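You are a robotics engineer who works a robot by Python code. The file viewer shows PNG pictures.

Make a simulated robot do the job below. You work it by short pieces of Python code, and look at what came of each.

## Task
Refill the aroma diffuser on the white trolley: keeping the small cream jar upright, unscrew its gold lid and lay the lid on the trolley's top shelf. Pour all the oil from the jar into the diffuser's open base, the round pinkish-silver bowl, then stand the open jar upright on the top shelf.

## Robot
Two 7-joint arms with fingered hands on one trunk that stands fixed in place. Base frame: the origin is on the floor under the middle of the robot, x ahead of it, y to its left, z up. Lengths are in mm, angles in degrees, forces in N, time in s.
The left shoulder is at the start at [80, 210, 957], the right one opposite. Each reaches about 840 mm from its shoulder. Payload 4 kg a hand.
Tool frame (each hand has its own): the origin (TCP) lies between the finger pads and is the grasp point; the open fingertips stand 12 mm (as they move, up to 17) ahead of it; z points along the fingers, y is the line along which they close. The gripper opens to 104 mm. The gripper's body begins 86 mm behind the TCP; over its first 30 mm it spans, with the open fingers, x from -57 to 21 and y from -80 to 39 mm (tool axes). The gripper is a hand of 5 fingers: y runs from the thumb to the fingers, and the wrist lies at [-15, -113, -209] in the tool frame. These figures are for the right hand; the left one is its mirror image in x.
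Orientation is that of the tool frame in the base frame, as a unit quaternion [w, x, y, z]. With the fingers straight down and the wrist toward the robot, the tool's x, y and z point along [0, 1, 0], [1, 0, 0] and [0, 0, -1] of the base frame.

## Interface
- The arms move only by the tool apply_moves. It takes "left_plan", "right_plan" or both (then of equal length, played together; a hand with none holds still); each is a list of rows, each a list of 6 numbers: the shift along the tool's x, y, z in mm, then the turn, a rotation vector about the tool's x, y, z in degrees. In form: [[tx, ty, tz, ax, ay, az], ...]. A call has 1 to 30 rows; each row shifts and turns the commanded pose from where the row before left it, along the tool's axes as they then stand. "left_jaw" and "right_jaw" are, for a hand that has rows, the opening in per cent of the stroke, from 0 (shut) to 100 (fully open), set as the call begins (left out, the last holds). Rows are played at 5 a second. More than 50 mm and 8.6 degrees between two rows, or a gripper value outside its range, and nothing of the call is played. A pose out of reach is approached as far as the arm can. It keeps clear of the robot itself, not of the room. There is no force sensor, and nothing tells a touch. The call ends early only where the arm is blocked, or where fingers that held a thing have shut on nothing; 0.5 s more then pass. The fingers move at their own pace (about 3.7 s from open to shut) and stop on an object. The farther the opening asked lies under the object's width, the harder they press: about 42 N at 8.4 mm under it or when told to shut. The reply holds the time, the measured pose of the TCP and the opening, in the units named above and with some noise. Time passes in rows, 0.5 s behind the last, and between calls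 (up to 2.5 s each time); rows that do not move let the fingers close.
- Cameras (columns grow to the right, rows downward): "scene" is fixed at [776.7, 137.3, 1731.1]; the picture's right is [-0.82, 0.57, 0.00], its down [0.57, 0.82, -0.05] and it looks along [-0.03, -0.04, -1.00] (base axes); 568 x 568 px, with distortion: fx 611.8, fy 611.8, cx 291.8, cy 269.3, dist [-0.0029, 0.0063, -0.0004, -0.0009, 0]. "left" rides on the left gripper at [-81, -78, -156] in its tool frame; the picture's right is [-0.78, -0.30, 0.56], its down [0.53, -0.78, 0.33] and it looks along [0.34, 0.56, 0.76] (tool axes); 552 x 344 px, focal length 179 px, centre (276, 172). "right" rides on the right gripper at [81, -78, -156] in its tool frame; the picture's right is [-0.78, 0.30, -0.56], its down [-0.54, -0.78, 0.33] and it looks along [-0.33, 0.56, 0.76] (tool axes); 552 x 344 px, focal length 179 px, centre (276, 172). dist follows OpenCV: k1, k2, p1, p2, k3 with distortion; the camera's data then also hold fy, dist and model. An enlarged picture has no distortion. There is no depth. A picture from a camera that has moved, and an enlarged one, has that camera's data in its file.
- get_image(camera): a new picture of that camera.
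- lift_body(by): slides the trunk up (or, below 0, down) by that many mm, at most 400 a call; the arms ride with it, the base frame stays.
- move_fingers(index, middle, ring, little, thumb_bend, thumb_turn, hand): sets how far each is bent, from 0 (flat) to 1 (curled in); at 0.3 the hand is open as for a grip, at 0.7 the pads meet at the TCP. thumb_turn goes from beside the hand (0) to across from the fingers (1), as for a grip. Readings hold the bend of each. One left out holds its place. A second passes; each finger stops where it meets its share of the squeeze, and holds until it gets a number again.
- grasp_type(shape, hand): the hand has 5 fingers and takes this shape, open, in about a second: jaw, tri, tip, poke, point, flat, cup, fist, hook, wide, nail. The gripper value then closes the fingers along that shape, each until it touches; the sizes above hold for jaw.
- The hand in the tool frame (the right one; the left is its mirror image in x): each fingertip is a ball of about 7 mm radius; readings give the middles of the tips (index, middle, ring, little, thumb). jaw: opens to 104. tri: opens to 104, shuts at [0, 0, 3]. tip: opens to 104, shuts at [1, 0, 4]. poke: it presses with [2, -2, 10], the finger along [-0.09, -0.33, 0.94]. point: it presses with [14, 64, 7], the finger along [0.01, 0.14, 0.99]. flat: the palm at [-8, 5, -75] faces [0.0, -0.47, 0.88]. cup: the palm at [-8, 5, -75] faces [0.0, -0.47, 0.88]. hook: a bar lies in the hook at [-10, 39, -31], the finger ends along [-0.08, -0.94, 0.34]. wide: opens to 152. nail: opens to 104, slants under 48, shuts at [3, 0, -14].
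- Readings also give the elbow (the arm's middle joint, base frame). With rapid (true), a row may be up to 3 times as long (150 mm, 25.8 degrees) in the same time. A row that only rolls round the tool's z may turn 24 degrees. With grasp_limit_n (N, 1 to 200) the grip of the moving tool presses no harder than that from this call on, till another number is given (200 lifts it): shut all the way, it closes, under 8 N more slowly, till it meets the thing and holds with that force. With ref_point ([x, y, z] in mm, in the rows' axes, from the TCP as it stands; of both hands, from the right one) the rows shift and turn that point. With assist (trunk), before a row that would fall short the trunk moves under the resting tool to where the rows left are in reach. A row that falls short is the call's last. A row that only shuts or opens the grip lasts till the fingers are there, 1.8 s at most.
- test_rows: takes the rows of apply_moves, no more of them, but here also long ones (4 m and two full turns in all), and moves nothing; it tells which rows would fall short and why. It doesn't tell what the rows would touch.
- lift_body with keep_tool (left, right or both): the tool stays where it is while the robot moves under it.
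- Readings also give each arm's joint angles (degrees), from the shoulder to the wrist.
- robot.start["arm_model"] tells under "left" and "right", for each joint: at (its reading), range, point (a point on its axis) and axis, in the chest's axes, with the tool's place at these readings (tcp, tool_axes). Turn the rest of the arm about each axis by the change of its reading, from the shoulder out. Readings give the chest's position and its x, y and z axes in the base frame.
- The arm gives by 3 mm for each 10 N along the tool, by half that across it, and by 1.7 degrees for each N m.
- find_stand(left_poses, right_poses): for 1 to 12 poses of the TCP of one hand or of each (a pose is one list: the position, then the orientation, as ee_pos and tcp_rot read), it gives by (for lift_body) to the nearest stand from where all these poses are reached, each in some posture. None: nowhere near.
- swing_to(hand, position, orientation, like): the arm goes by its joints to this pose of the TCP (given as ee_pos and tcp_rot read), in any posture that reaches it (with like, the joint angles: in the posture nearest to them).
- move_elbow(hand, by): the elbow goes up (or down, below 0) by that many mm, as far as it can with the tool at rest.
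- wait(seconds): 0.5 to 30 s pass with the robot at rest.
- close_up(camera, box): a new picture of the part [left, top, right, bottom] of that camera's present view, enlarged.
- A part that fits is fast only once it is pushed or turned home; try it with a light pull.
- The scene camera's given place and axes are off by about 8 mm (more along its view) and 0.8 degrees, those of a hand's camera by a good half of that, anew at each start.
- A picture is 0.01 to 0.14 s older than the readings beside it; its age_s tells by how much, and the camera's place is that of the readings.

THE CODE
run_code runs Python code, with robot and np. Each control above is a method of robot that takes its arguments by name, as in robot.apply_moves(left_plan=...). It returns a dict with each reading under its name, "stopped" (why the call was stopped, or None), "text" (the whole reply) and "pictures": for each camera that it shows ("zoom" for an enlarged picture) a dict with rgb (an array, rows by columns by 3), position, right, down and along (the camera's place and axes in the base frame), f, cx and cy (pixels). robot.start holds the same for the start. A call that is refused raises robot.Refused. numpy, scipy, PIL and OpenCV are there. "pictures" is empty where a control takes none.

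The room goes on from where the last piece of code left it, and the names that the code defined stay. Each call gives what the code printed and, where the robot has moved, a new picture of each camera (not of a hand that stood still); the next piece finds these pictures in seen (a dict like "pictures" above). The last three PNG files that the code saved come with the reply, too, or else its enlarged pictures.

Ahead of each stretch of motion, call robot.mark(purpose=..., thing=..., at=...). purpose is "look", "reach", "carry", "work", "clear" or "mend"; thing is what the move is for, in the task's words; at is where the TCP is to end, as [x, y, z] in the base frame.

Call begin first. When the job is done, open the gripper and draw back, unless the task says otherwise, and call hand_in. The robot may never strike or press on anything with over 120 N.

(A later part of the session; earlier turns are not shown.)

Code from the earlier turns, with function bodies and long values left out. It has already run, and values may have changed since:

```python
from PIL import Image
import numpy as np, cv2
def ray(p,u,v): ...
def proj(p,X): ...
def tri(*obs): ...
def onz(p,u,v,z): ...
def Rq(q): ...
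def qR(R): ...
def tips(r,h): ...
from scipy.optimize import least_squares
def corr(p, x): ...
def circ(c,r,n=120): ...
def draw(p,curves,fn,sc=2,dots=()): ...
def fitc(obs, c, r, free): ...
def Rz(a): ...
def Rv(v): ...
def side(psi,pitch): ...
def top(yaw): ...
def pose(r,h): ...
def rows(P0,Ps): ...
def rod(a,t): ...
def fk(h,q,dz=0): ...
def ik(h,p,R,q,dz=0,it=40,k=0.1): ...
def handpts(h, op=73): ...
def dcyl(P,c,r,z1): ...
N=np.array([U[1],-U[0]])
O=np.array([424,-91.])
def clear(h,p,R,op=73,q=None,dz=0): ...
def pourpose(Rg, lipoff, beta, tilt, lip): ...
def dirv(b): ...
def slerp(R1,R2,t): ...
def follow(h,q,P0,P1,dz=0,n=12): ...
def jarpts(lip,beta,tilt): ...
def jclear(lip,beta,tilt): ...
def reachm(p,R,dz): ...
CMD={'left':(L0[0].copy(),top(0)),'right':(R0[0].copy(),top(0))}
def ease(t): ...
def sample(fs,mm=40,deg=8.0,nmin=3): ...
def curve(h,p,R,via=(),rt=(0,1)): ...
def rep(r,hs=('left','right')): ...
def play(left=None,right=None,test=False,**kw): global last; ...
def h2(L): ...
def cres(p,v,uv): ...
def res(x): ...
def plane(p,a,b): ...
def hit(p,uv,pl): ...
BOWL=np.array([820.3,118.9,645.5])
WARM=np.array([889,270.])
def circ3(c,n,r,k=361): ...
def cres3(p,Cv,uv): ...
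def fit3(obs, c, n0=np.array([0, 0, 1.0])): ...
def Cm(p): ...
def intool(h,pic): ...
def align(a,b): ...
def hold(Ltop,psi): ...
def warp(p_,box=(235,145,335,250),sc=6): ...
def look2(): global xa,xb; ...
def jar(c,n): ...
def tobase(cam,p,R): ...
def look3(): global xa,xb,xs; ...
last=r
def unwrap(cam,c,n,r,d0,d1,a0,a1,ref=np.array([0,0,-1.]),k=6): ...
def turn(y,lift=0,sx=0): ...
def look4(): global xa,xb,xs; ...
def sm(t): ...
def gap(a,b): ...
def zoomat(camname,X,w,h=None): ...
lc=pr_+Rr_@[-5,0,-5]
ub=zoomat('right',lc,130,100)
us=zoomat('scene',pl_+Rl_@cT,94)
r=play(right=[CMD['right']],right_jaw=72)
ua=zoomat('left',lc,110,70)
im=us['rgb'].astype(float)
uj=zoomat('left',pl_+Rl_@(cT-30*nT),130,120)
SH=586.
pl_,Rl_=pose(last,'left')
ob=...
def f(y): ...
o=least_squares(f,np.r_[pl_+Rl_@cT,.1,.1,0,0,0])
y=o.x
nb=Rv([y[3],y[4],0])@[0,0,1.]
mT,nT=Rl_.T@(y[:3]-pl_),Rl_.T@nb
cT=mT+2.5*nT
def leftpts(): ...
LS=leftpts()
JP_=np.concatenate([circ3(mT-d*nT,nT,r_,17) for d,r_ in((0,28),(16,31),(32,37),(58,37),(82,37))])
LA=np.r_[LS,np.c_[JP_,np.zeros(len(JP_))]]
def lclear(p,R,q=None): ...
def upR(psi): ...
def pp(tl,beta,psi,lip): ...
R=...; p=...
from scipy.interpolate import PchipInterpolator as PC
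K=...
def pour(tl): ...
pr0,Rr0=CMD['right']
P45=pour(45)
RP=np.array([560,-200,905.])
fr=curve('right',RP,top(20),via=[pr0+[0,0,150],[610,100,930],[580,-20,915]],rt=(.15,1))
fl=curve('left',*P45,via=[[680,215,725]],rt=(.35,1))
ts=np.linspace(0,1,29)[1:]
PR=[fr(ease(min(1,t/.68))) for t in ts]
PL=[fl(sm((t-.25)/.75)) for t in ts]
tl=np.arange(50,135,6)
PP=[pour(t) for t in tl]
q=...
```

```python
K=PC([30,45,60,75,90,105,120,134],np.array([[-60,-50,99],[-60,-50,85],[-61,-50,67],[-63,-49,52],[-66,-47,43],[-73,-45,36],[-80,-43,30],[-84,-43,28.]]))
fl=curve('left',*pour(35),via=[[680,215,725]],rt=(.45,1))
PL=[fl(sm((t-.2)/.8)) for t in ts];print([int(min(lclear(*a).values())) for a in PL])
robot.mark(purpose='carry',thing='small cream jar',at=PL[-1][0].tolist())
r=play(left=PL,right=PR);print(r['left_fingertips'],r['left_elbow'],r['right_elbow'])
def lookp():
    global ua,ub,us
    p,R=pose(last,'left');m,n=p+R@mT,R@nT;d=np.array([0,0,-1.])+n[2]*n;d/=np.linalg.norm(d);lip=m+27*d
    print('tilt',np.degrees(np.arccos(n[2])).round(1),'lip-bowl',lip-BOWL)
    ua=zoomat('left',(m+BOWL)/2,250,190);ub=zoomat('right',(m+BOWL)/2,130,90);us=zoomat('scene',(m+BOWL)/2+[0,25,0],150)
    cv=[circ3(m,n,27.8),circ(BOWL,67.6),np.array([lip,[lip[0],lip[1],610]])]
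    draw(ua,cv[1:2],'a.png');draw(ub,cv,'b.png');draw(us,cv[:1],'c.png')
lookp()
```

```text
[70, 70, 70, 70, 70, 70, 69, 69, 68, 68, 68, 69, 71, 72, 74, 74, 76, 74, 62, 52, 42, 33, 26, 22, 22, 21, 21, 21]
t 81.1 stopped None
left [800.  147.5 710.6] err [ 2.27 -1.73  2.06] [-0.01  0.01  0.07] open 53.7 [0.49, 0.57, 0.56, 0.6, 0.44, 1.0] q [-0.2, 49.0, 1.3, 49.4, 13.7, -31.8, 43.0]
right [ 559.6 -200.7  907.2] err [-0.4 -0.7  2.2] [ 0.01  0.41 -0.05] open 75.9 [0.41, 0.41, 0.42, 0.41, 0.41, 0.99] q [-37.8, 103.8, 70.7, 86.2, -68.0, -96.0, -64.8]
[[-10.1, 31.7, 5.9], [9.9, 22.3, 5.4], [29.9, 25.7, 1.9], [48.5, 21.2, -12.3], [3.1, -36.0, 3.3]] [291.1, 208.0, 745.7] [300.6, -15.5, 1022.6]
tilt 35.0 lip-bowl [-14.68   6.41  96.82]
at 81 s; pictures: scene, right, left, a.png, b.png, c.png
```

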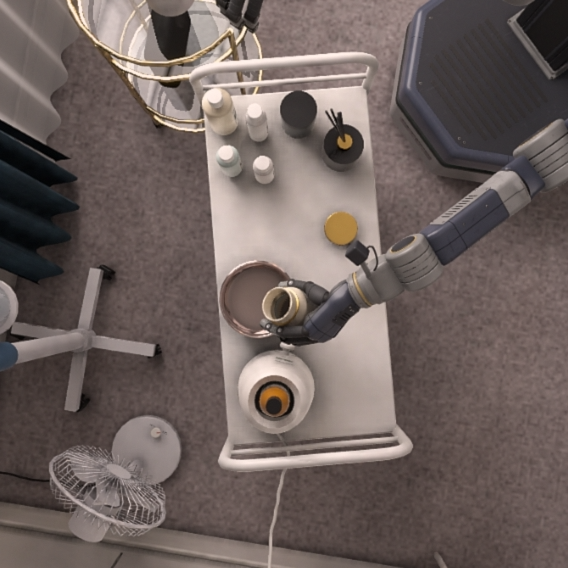

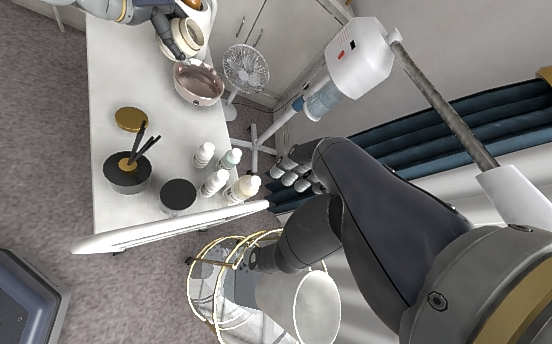

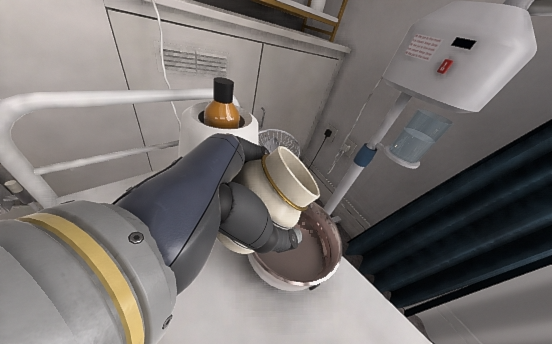

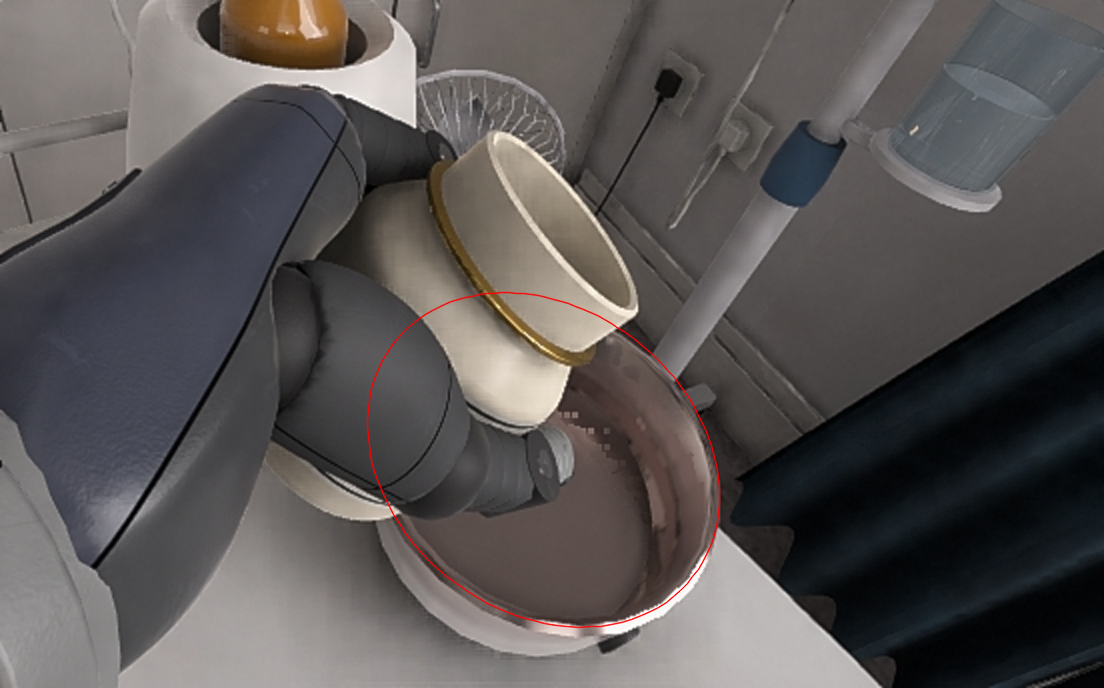

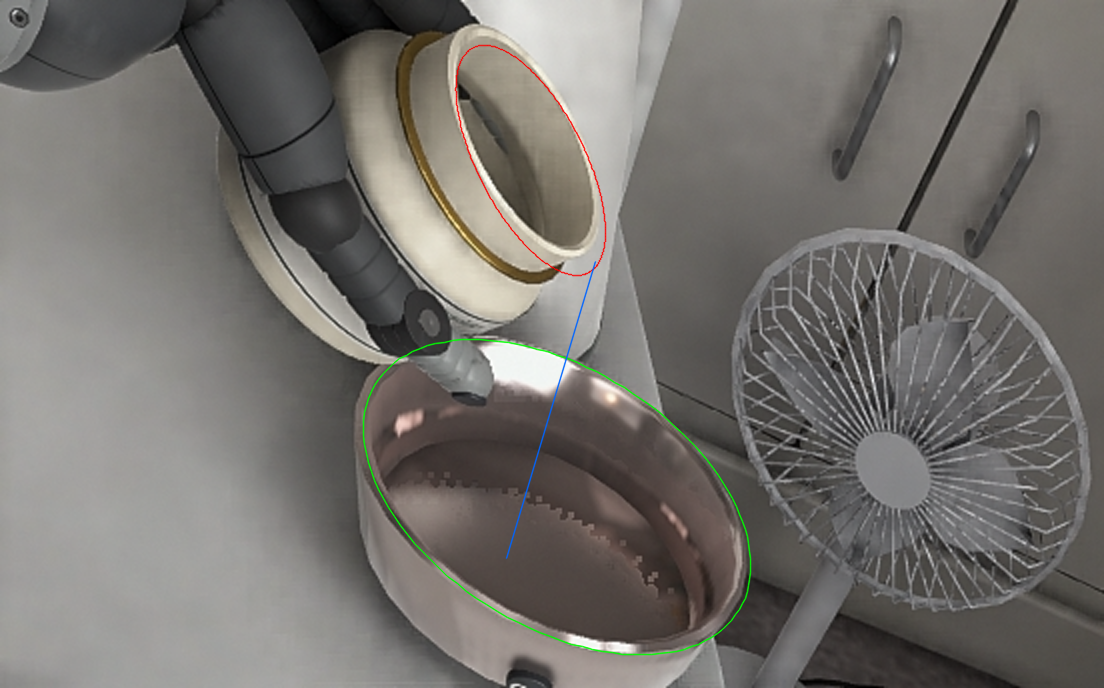

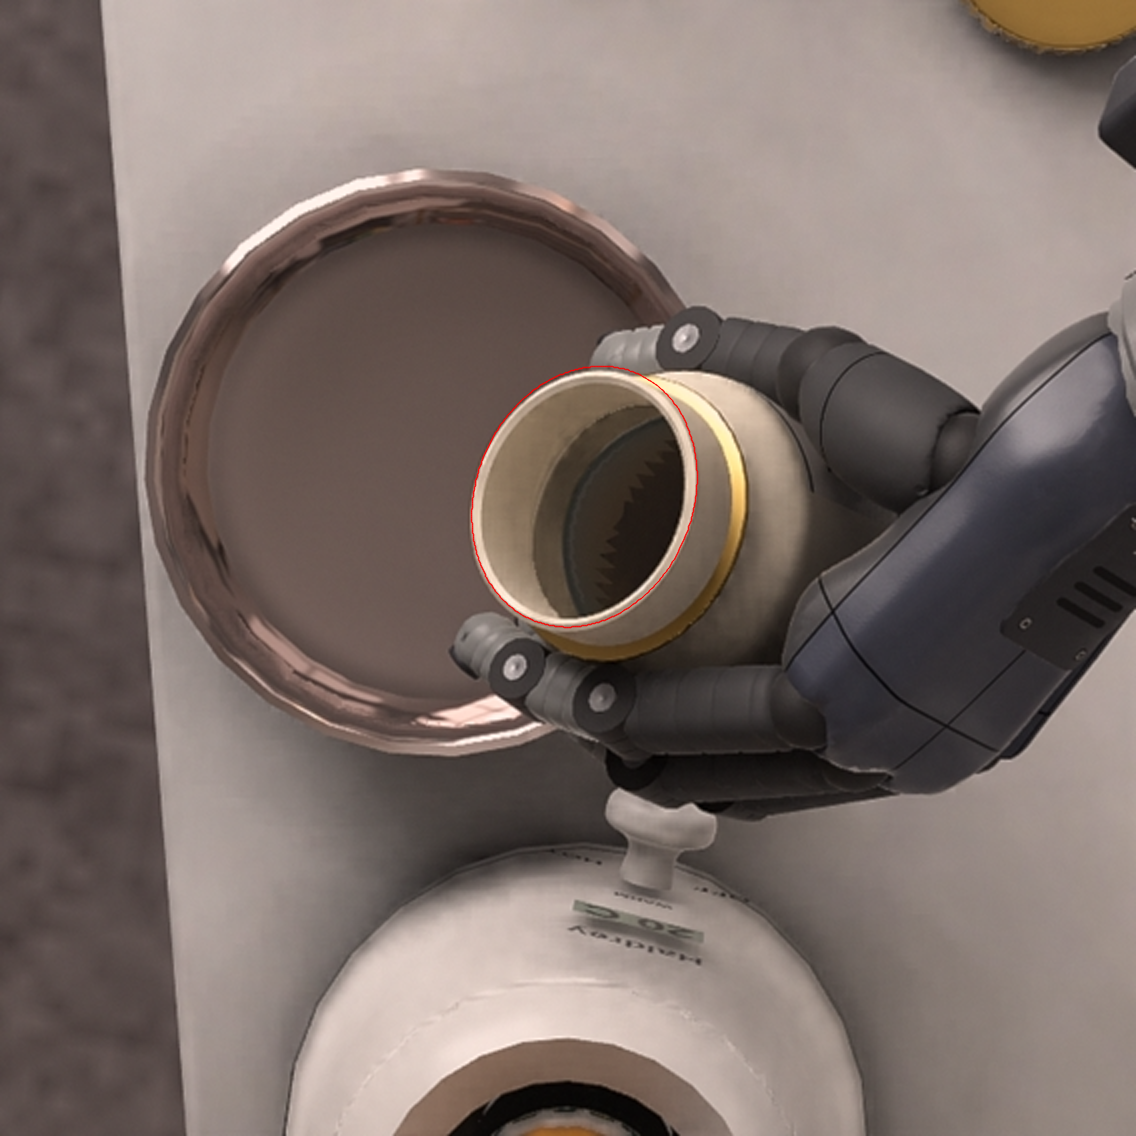

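```python
tl=[36.5,39,42,45,48,51,54,56.5,59,61,63,65,66.5,68,69.5,71,72.5,74]
PL=[pour(t) for t in tl]
print('knob',min(float((np.linalg.norm(p+LA[:,:3]@R.T-[823,216,634],axis=1)-LA[:,3]).min())-14 for p,R in [pour(t) for t in range(35,135,3)]))
robot.mark(purpose='work',thing='oil into the diffuser base',at=pour(130)[0].tolist())
r=play(left=PL);print(r['left_fingertips']);lookp()
```

```text
knob 33.30339778657334
t 85.6 stopped None
left [794.3 163.9 690.3] err [ 0.22 -0.23  2.36] [ 0.03 -0.08  0.04] open 53.7 [0.49, 0.57, 0.56, 0.6, 0.44, 1.0] q [-3.8, 60.7, -9.0, 38.5, -16.1, -50.8, 46.9]
right [ 559.6 -200.8  907.2] err [-0.4 -0.8  2.2] [ 0.1   0.35 -0.05] open 75.9 [0.41, 0.41, 0.42, 0.41, 0.41, 0.99] q [-37.8, 103.8, 70.7, 86.2, -68.0, -96.0, -64.8]
[[-10.1, 31.7, 5.9], [9.9, 22.3, 5.4], [29.9, 25.7, 1.9], [49.4, 21.5, -12.2], [2.6, -36.0, 4.4]]
tilt 74.0 lip-bowl [-16.2    8.21  55.13]
at 86 s; pictures: scene, left, a.png, b.png, c.png
```

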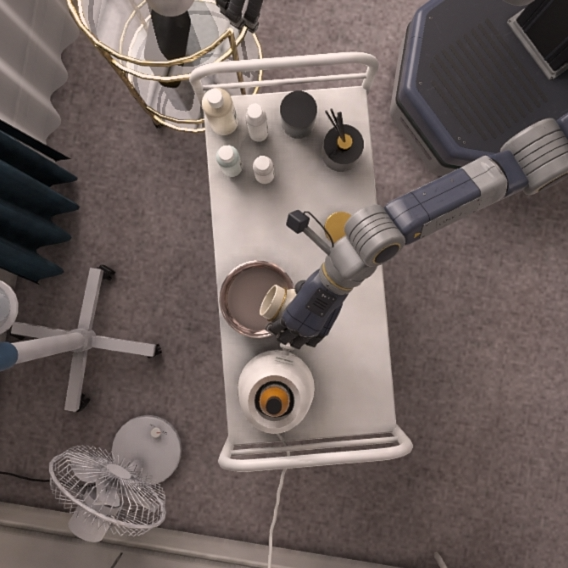

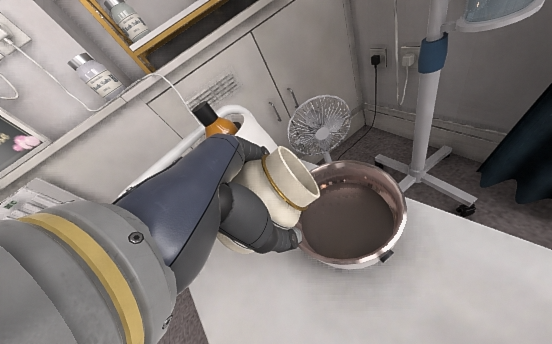

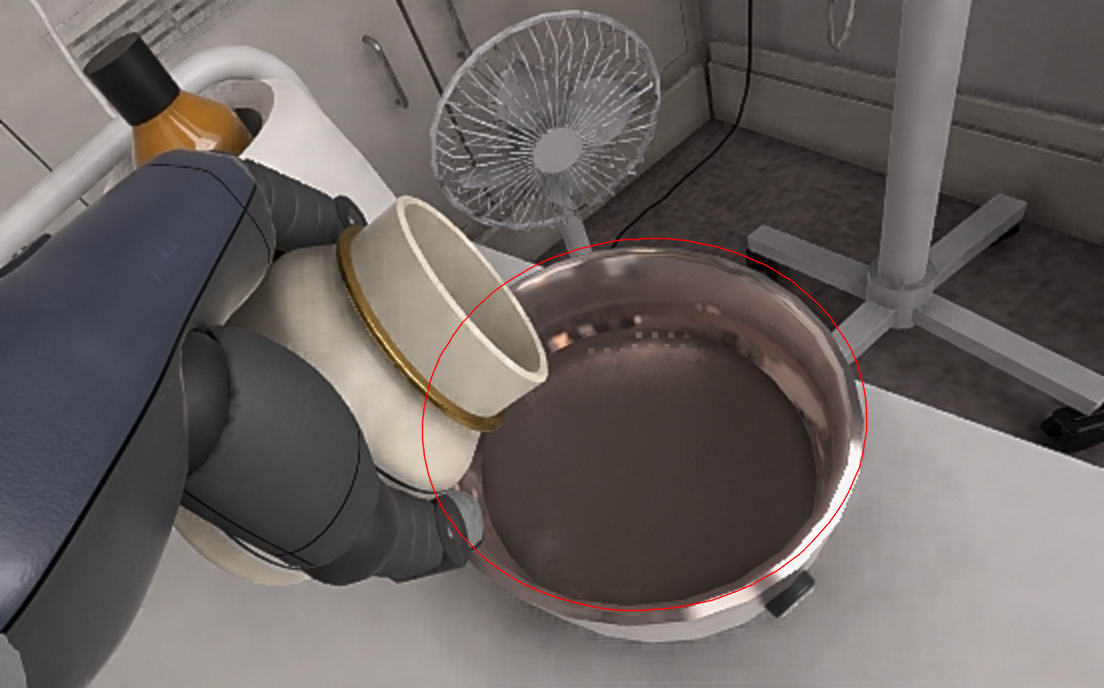

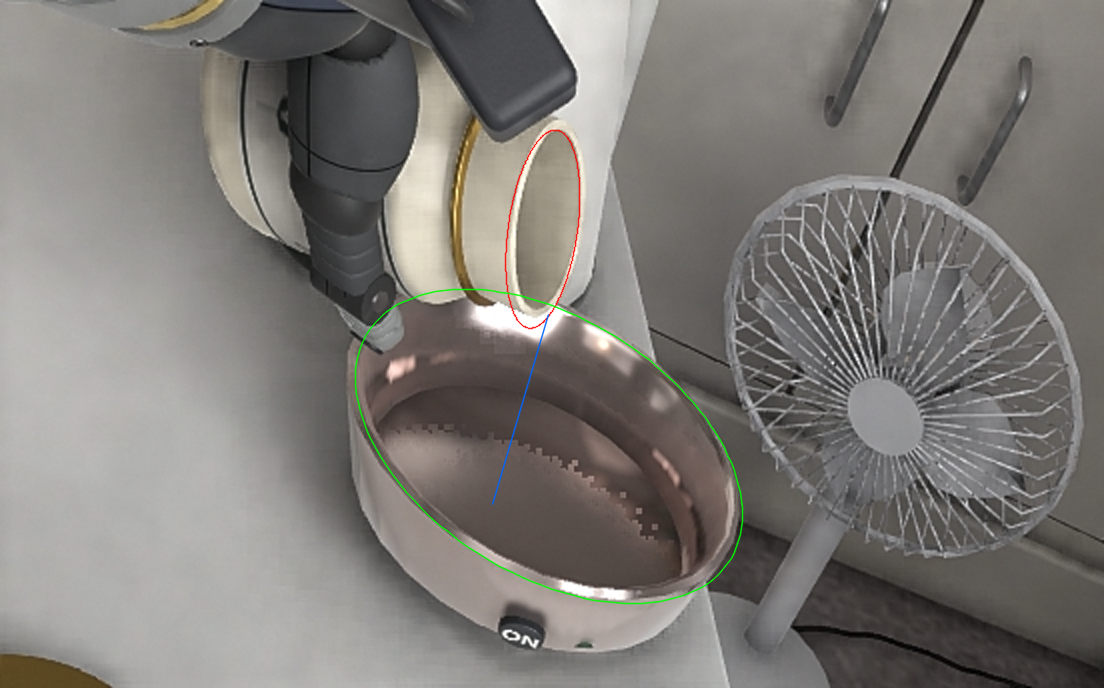

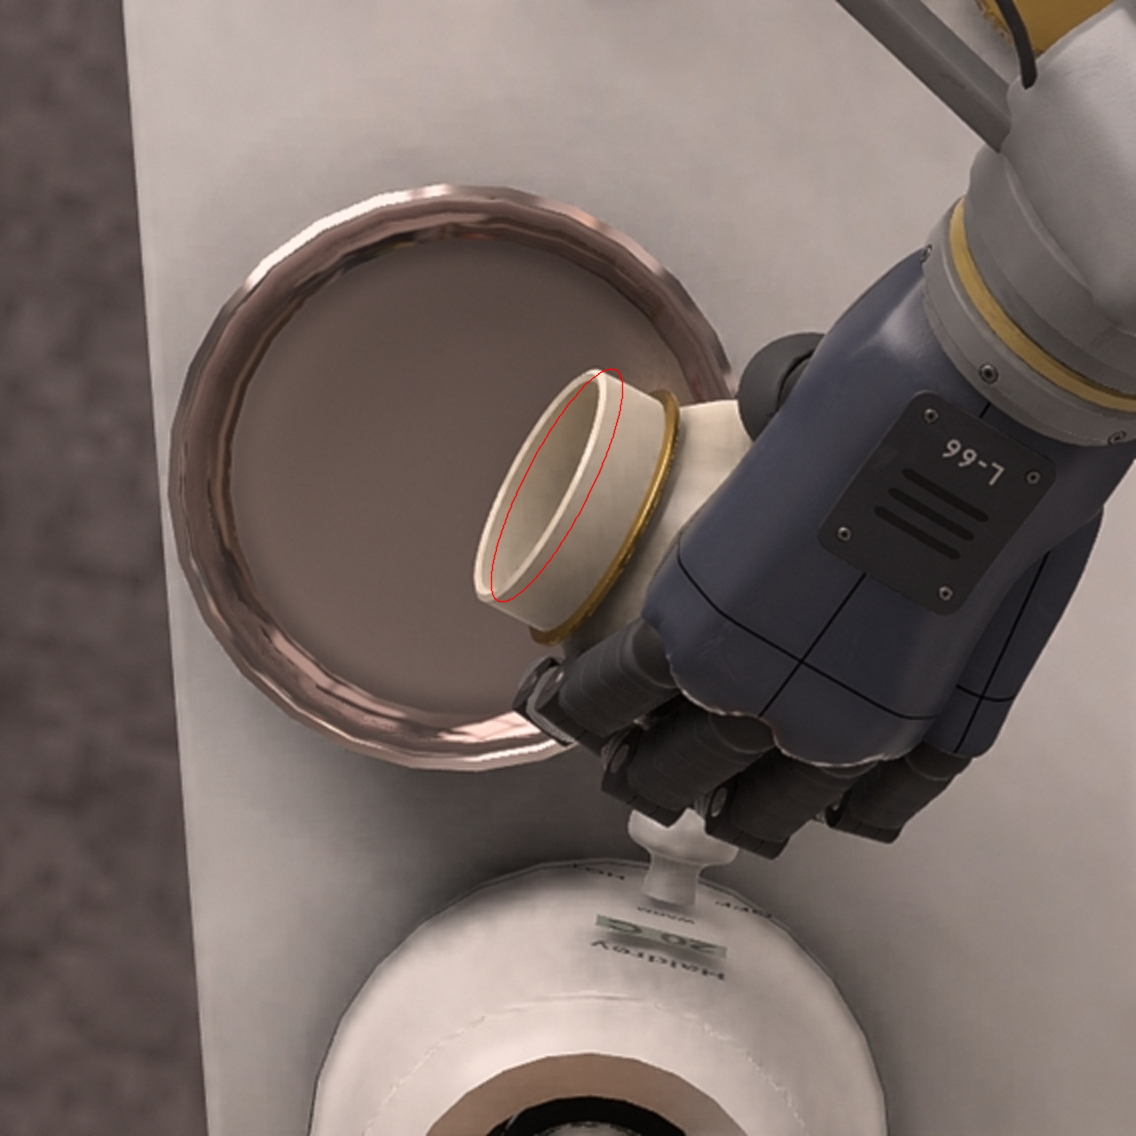

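```python
PL=[pour(t) for t in(75.5,77.5,79.5,81.5,83.5,85.5,87.5,89.5,91)]
r=play(left=PL);print(r['left_fingertips']);lookp()
```

```text
t 88.3 stopped None
left [800.2 165.9 691.7] err [ 1.28 -1.43  1.8 ] [ 0.16  0.01 -0.01] open 53.7 [0.49, 0.57, 0.56, 0.6, 0.44, 1.0] q [-6.5, 65.3, -16.2, 29.8, -26.3, -52.0, 46.6]
right [ 559.6 -200.9  907.2] err [-0.4 -0.9  2.2] [ 0.1   0.35 -0.05] open 75.9 [0.41, 0.41, 0.42, 0.41, 0.41, 0.99] q [-37.8, 103.8, 70.6, 86.3, -68.0, -96.0, -64.8]
[[-10.1, 31.7, 5.9], [9.9, 22.3, 5.4], [29.9, 25.7, 1.9], [49.4, 21.5, -12.2], [2.6, -36.0, 4.4]]
tilt 91.1 lip-bowl [-14.37   7.39  44.17]
at 89 s; pictures: scene, left, a.png, b.png, c.png
```

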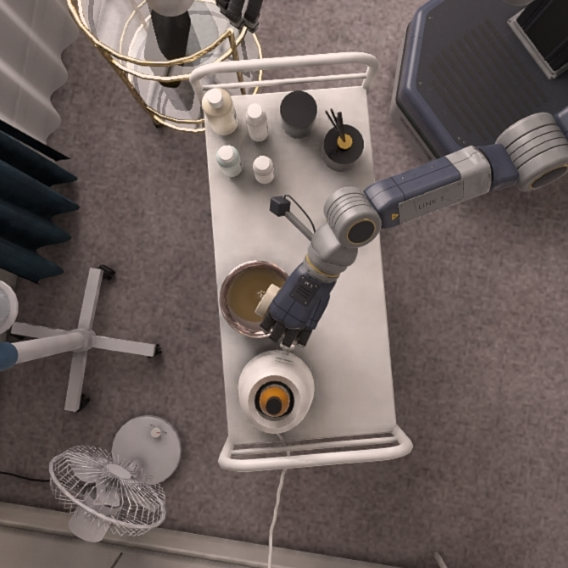

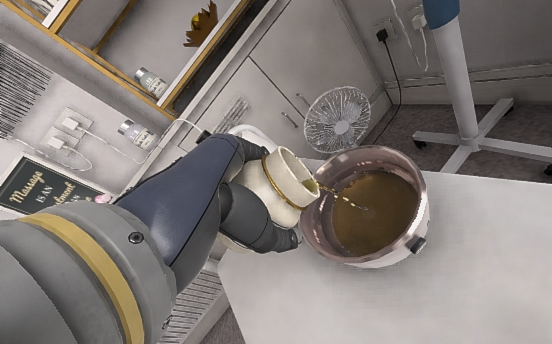

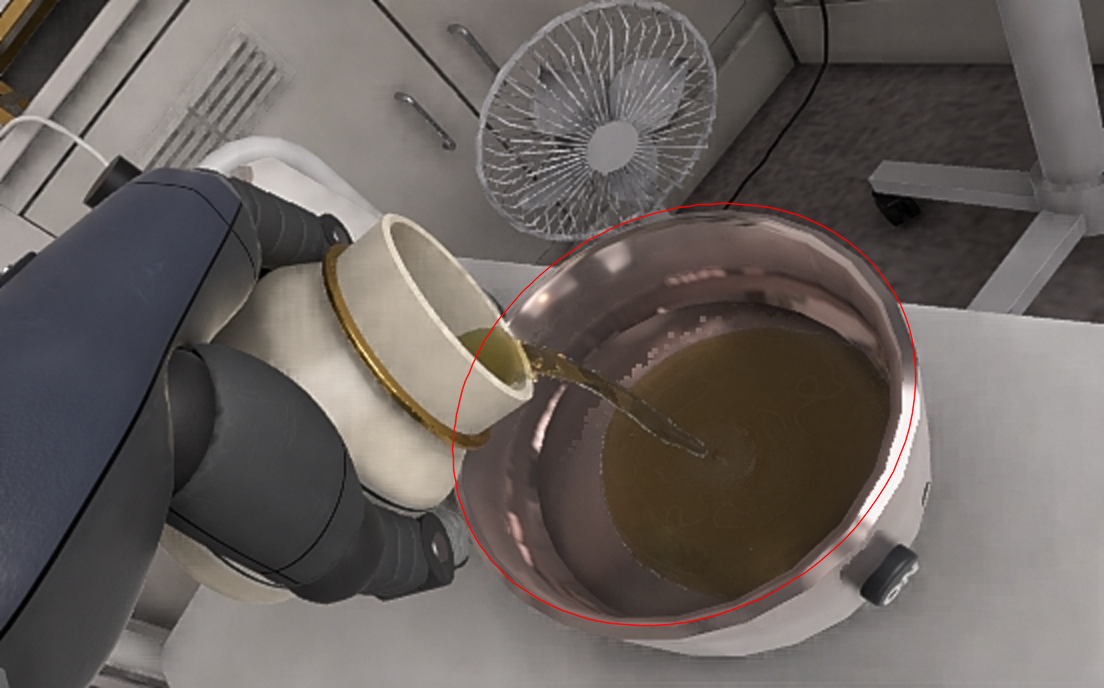

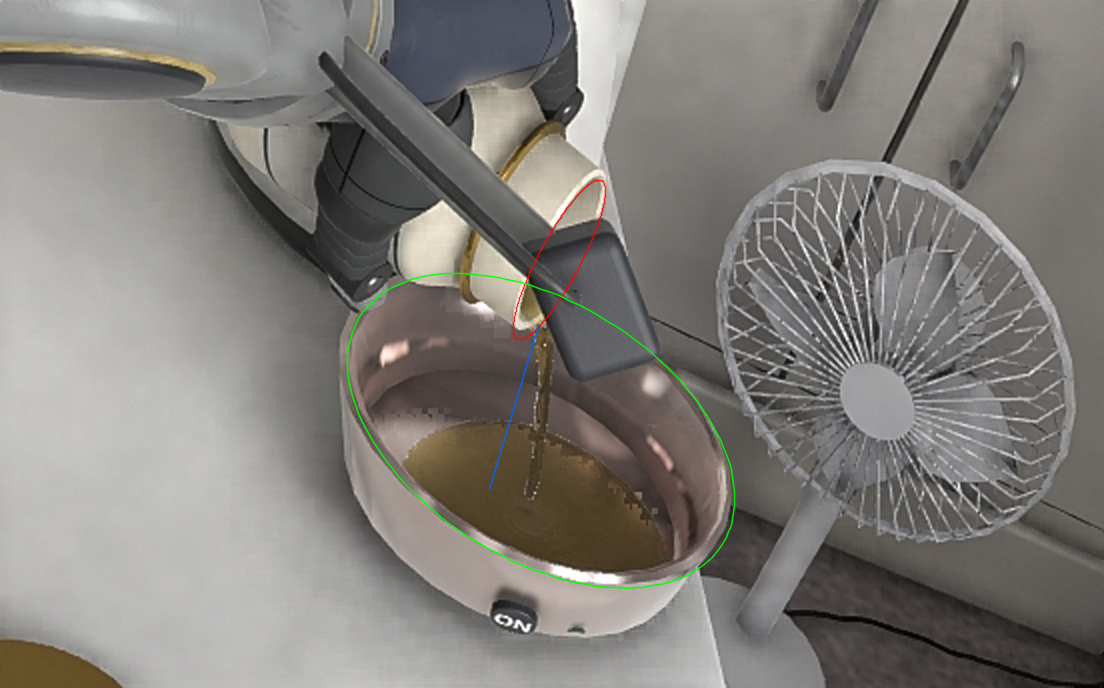

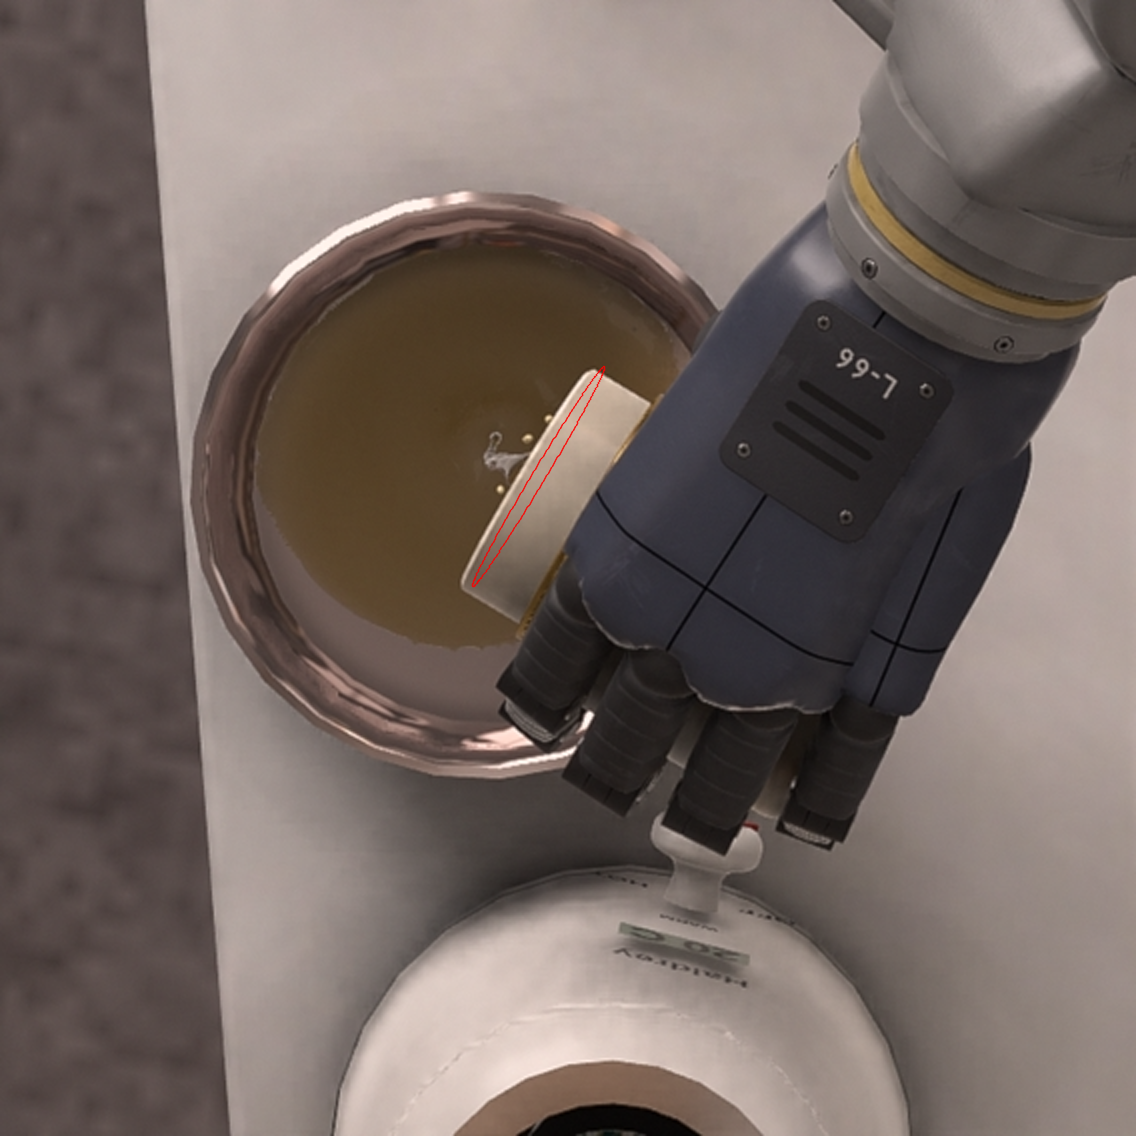

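```python
PL=[pour(t) for t in(92.5,94,96,98,100,102.5,105,108,111,114,117,120,123,126,129,131,132)]
r=play(left=PL);print(r['left_fingertips'])
last=robot.wait(seconds=2.5);lookp()
```

```text
t 95.5 stopped None
left [825.8 155.5 706.1] err [0.67 0.56 1.61] [-0.01 -0.12 -0.02] open 53.7 [0.49, 0.57, 0.56, 0.6, 0.44, 1.0] q [-4.4, 60.1, -36.6, 29.4, -50.0, -35.8, 39.4]
right [ 559.6 -201.   907.1] err [-0.4 -1.   2.1] [ 0.1   0.35 -0.05] open 75.9 [0.41, 0.41, 0.42, 0.41, 0.41, 0.99] q [-37.8, 103.8, 70.7, 86.2, -68.0, -96.0, -64.8]
[[-10.1, 31.7, 5.9], [9.9, 22.3, 5.4], [29.9, 25.7, 1.9], [49.4, 21.5, -12.2], [2.6, -36.0, 4.4]]
tilt 131.7 lip-bowl [-10.99  10.44  29.63]
at 99 s; pictures: scene, left, a.png, b.png, c.png
```

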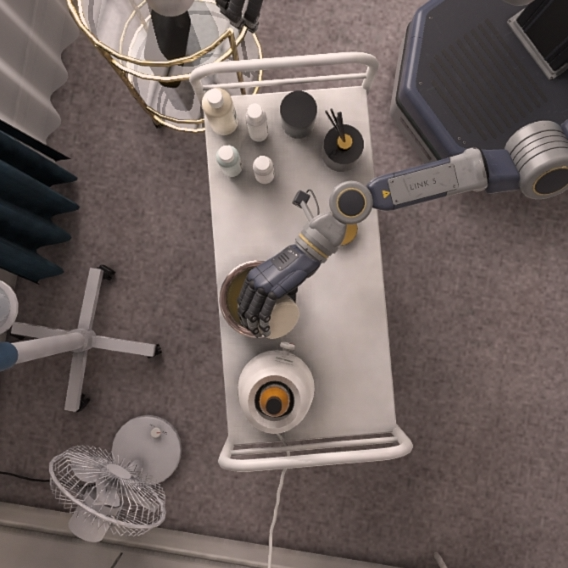

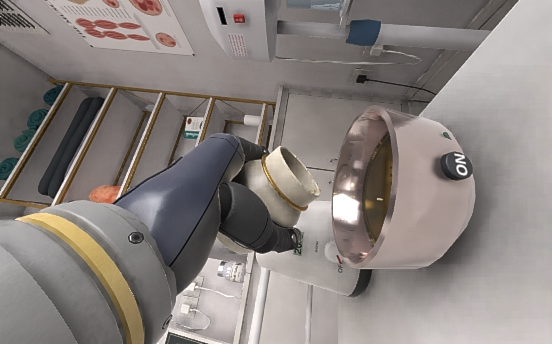

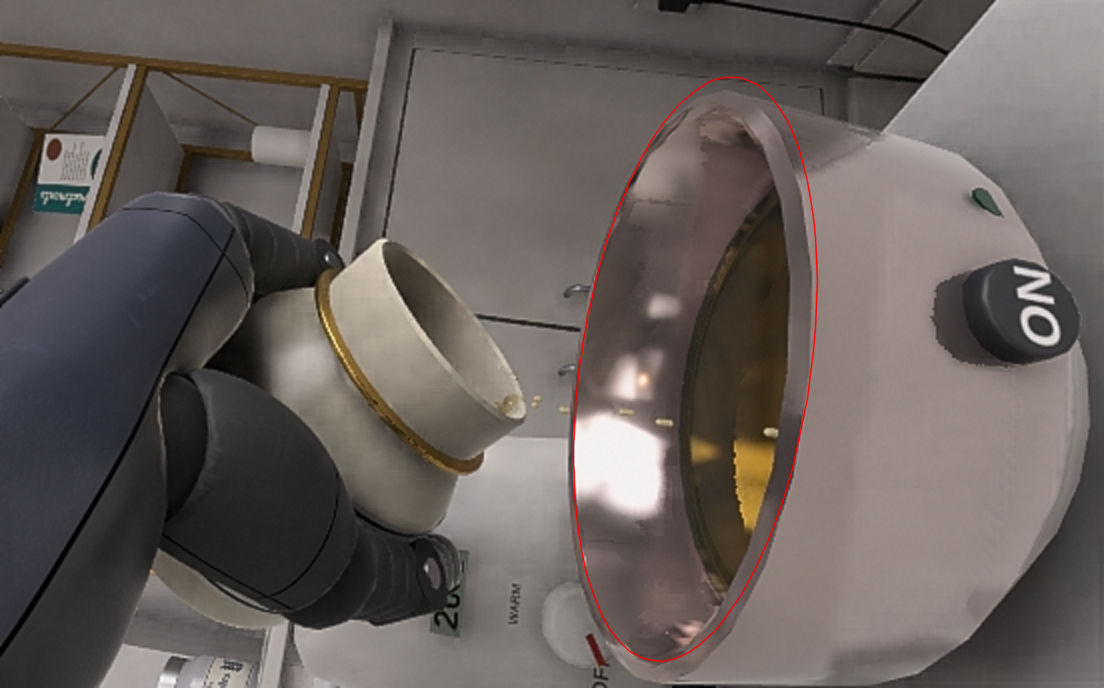

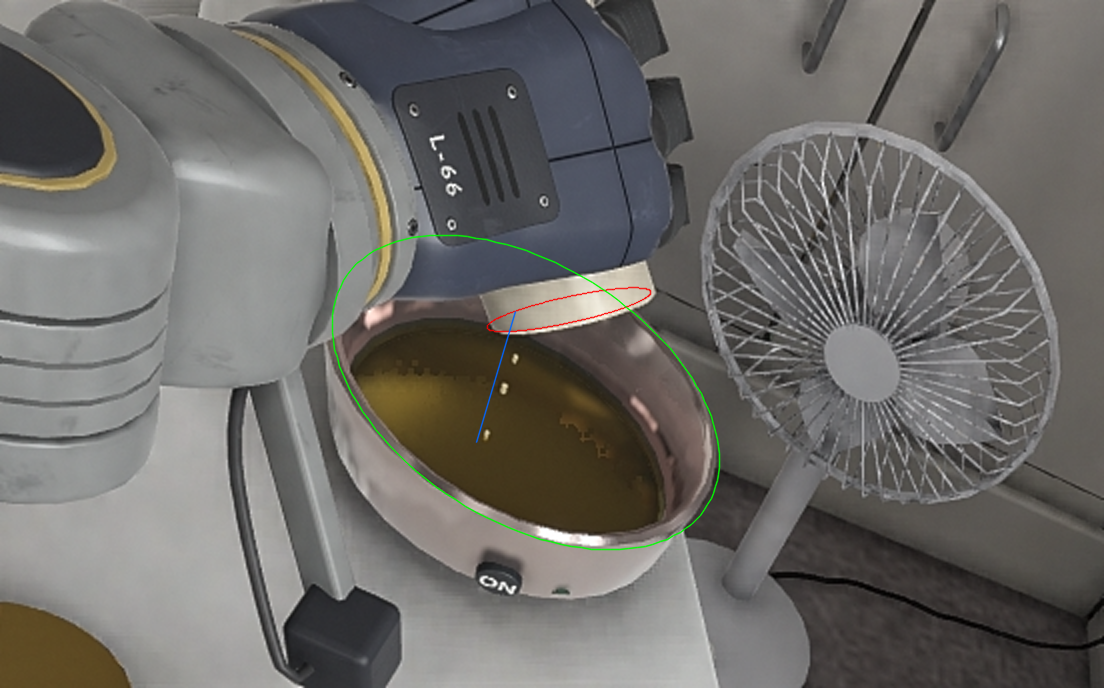

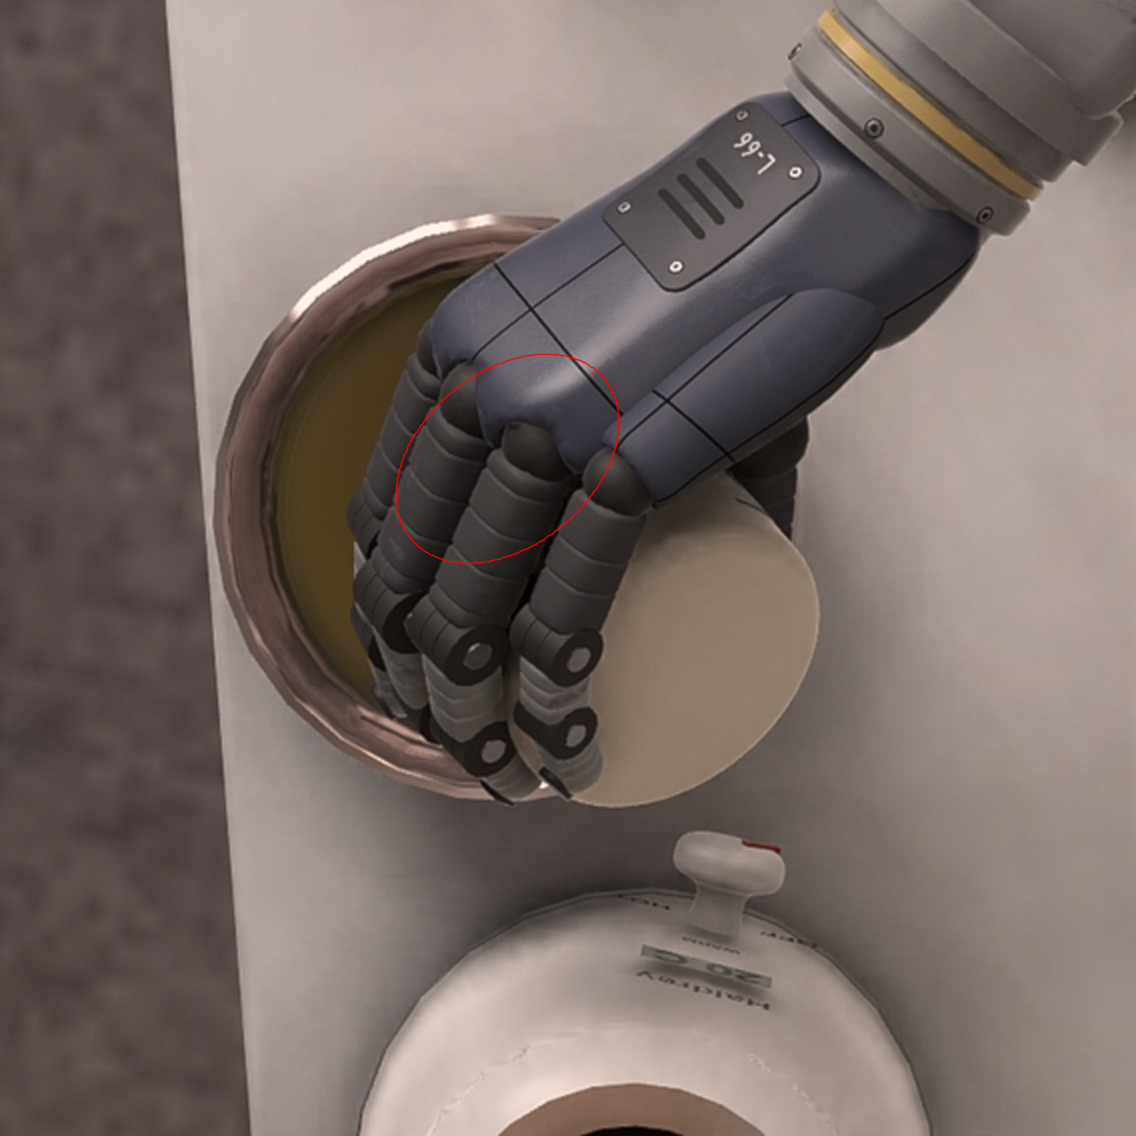

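```python
K=PC([30,45,60,75,90,105,120,134,146],np.array([[-60,-50,99],[-60,-50,85],[-61,-50,67],[-63,-49,52],[-66,-47,43],[-73,-45,36],[-80,-43,30],[-84,-43,28.],[-88,-44,28]]))
PL=[pour(t) for t in(134,137,140,142)]
q=np.array(last['left_joint angles'])
for a in PL:q,e=ik('left',*a,q)
c=lclear(*PL[-1],q);print(c,reachm(*PL[-1],0))
if min(c.values())>18 and play(left=PL,test=True):
    r=play(left=PL)
    p,R=pose(last,'left');draw(zoomat('left',p+R@mT-[0,0,30],130,90),[],'a.png')
last=robot.wait(seconds=5)
p,R=pose(last,'left');draw(zoomat('left',p+R@mT-[0,0,30],130,90),[],'b.png')
```

```text
{'shelf': 61.80685533412816, 'lid': 56.676760964892196, 'bowl': 27.010159093715856, 'warm': 48.20831886772425, 'reed': 51.51610246441592, 'bott': 58.87267633821165} 26.37083020536238
4 ['every row is in reach']
t 103.1 stopped None
left [830.4 147.3 711.1] err [ 1.93 -0.46  2.45] [-0.16 -0.1   0.16] open 53.7 [0.49, 0.57, 0.56, 0.6, 0.44, 1.0] q [-3.6, 59.6, -40.9, 29.0, -55.1, -32.9, 37.4]
right [ 559.6 -200.9  907.1] err [-0.4 -0.9  2.1] [ 0.1   0.35 -0.05] open 75.9 [0.41, 0.41, 0.42, 0.41, 0.41, 0.99] q [-37.8, 103.8, 70.7, 86.2, -68.0, -96.0, -64.8]
at 109 s; pictures: scene, left, a.png, b.png
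```

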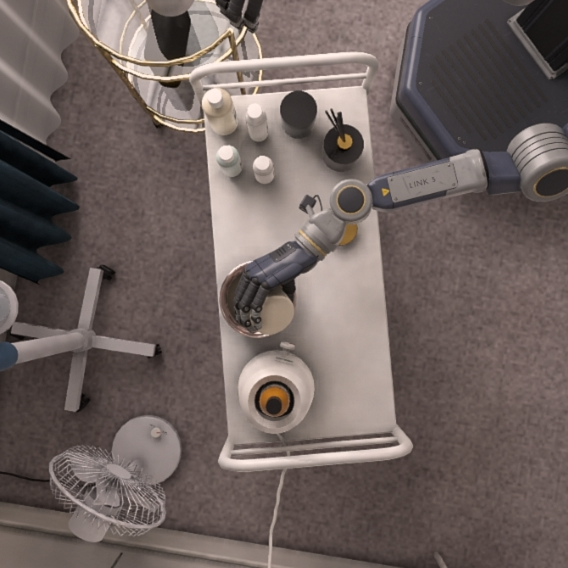

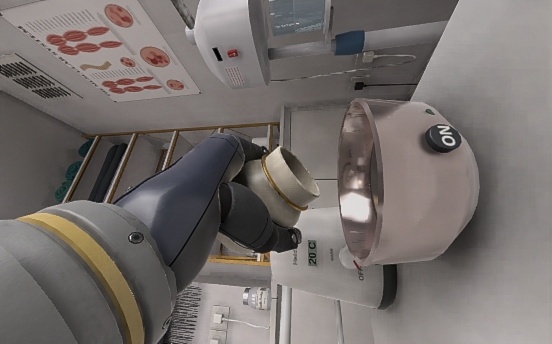

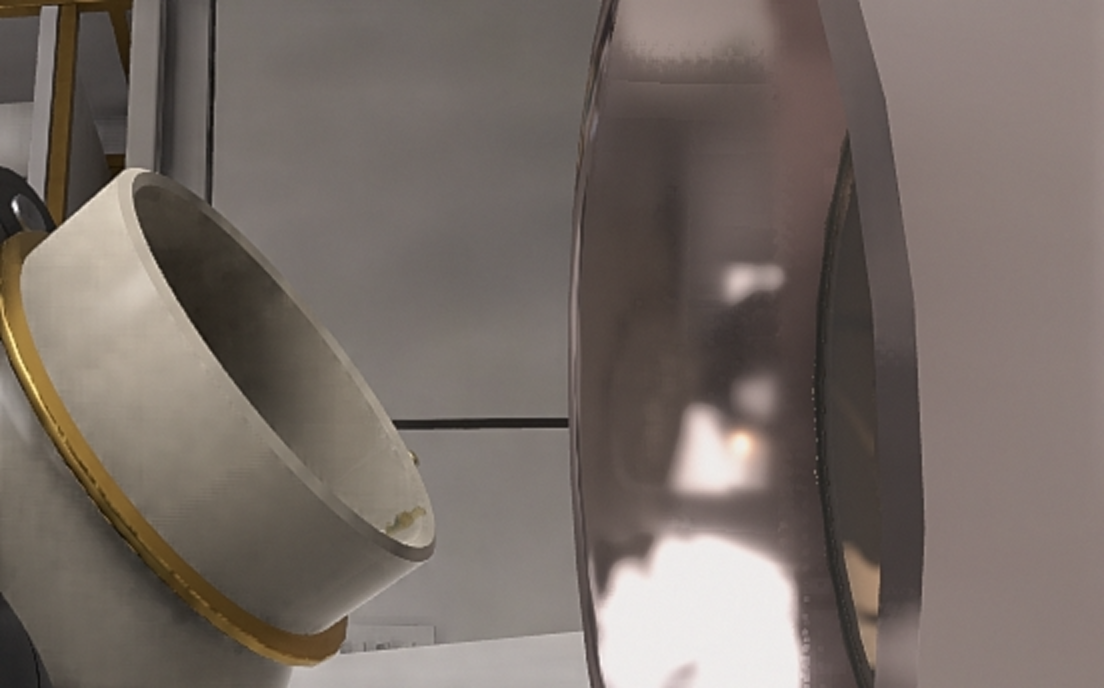

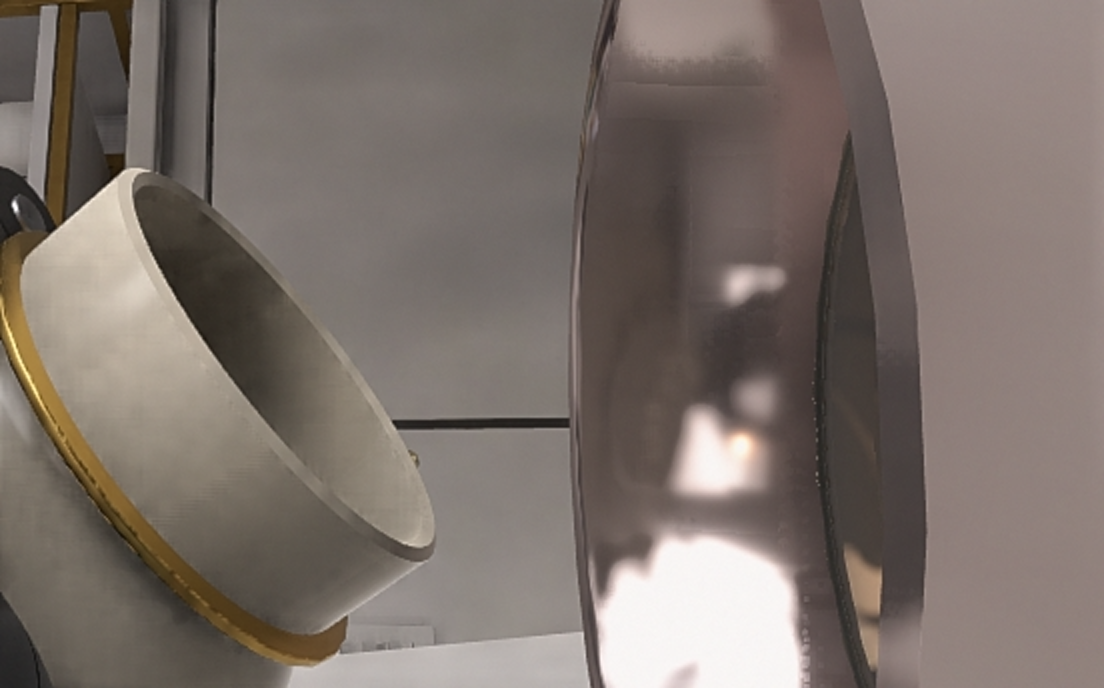

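```python
JB=mT-85*nT
def setpose(hh,tilt=7,psi=-62,c=(684,205)):
    R=upR(psi);b=psi-25
    return pourpose(R,R@JB+34*dirv(b),b,tilt,np.array([c[0],c[1],SH+hh])+34*dirv(b))
PL=[pour(t) for t in(140,135,128,121,114,107,100,93,86,79,72,65,58,51,44)]
save=CMD['left'];CMD['left']=PL[-1];Ph=setpose(15)
f=curve('left',*Ph,via=[PL[-1][0]+[-5,0,25],Ph[0]+[10,-5,85],Ph[0]+[0,0,45]],rt=(0,.62));CMD['left']=save
PL+=[f(t) for t in(.1,.2,.3,.4,.5,.6,.7,.79,.87,.94,.98,1)]
q=np.array(last['left_joint angles']);o=[]
for a in PL:
    q,e=ik('left',*a,q);c=lclear(*a,q);k=min(c,key=c.get);o.append((k,int(c[k]),int(q[5])))
print(o);rr=np.array(rows(CMD['left'],PL));print(np.linalg.norm(rr[:,:3],axis=1).round(),np.linalg.norm(rr[:,3:],axis=1).round(1))
if min(v for k,v,_ in o if k!='shelf')>14 and play(left=PL,test=True):
    robot.mark(purpose='carry',thing='open jar',at=setpose(0)[0].tolist())
    r=play(left=PL);print(r['left_fingertips'])
    p,R=pose(last,'left');m,n=p+R@mT,R@nT
    cv=[circ3(m,n,27.8),circ3(m-85*n,n,34)]
    draw(zoomat('left',m-45*n,170,140),cv,'a.png');draw(zoomat('right',m-45*n,92,62),cv,'b.png');us=zoomat('scene',m,94);draw(us,[],'c.png')
```

```text
[('bowl', 27, -32), ('bowl', 27, -34), ('bowl', 27, -36), ('bowl', 28, -37), ('bowl', 25, -40), ('bowl', 23, -44), ('bowl', 22, -47), ('bowl', 21, -50), ('bowl', 21, -50), ('bowl', 20, -50), ('bowl', 22, -49), ('warm', 24, -47), ('bowl', 20, -44), ('bowl', 18, -41), ('bowl', 19, -37), ('bowl', 26, -36), ('bowl', 30, -35), ('bowl', 34, -35), ('bowl', 36, -35), ('bowl', 39, -36), ('bowl', 40, -38), ('bowl', 40, -40), ('bowl', 41, -40), ('shelf', 33, -41), ('shelf', 21, -42), ('shelf', 14, -42), ('shelf', 10, -42)]
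[ 2.  5.  6.  6.  6.  6.  6.  6.  4.  3.  2.  3.  4.  6.  6. 11. 13. 16.
 16. 16. 15. 15. 14. 13. 12.  7.  4.] [2.3 5.7 7.9 7.8 8.8 9.7 9.4 9.1 7.9 7.4 7.3 7.2 7.  7.  7.  6.3 6.3 6.3
 6.3 6.3 6.3 1.3 0.  0.  0.  0.  0. ]
27 ['every row is in reach']
Traceback (most recent call last):
  File "code71", line 16, in <module>
    r=play(left=PL);print(r['left_fingertips'])
  File "code12", line 25, in play
    r=robot.apply_moves(**{h+'_plan':rows(CMD[h],P[i:i+30]) for h,P in D.items()},**(kw if i==0 else {}))
Refused: row 5 steps farther than a row can; nothing moved
at 109 s; pictures: scene
```

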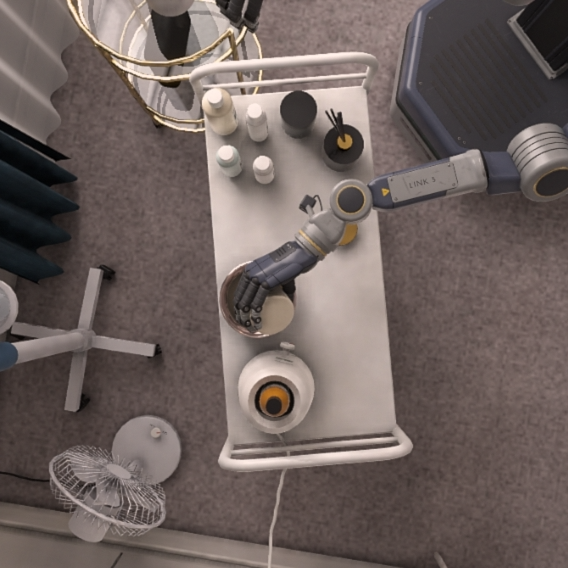

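```python
PL=[pour(t) for t in(140,135,128.5,122,116,110.3,104.6,98.9,93,86,79,72,65,58,51,44)]+PL[15:]
print(np.linalg.norm(np.array(rows(CMD['left'],PL))[:,3:],axis=1).max())
r=play(left=PL);print(r['left_fingertips'])
def looks():
    global ua,ub,us
    p,R=pose(last,'left');m,n=p+R@mT,R@nT
    cv=[circ3(m,n,27.8),circ3(m-85*n,n,34)]
    ua=zoomat('left',m-45*n,170,140);draw(ua,cv,'a.png');ub=zoomat('right',m-45*n,92,62);draw(ub,cv,'b.png');us=zoomat('scene',m,94);draw(us,[],'c.png')
looks()
```

```text
7.88260714151442
t 114.4 stopped None
left [699.1 175.5 650.7] err [0.44 0.1  2.51] [ 0.11  0.25 -0.05] open 53.7 [0.49, 0.57, 0.56, 0.6, 0.44, 1.0] q [7.5, 29.8, 10.7, 50.9, 91.6, -41.0, -22.0]
right [ 559.6 -200.6  907.2] err [-0.4 -0.6  2.2] [ 0.01  0.41 -0.05] open 75.9 [0.41, 0.41, 0.42, 0.41, 0.41, 0.99] q [-37.8, 103.8, 70.7, 86.1, -67.9, -96.0, -64.7]
[[-10.1, 31.7, 5.9], [9.9, 22.3, 5.4], [29.9, 25.7, 1.9], [48.2, 22.5, -11.9], [3.6, -35.8, 2.5]]
at 114 s; pictures: scene, left, a.png, b.png, c.png
```

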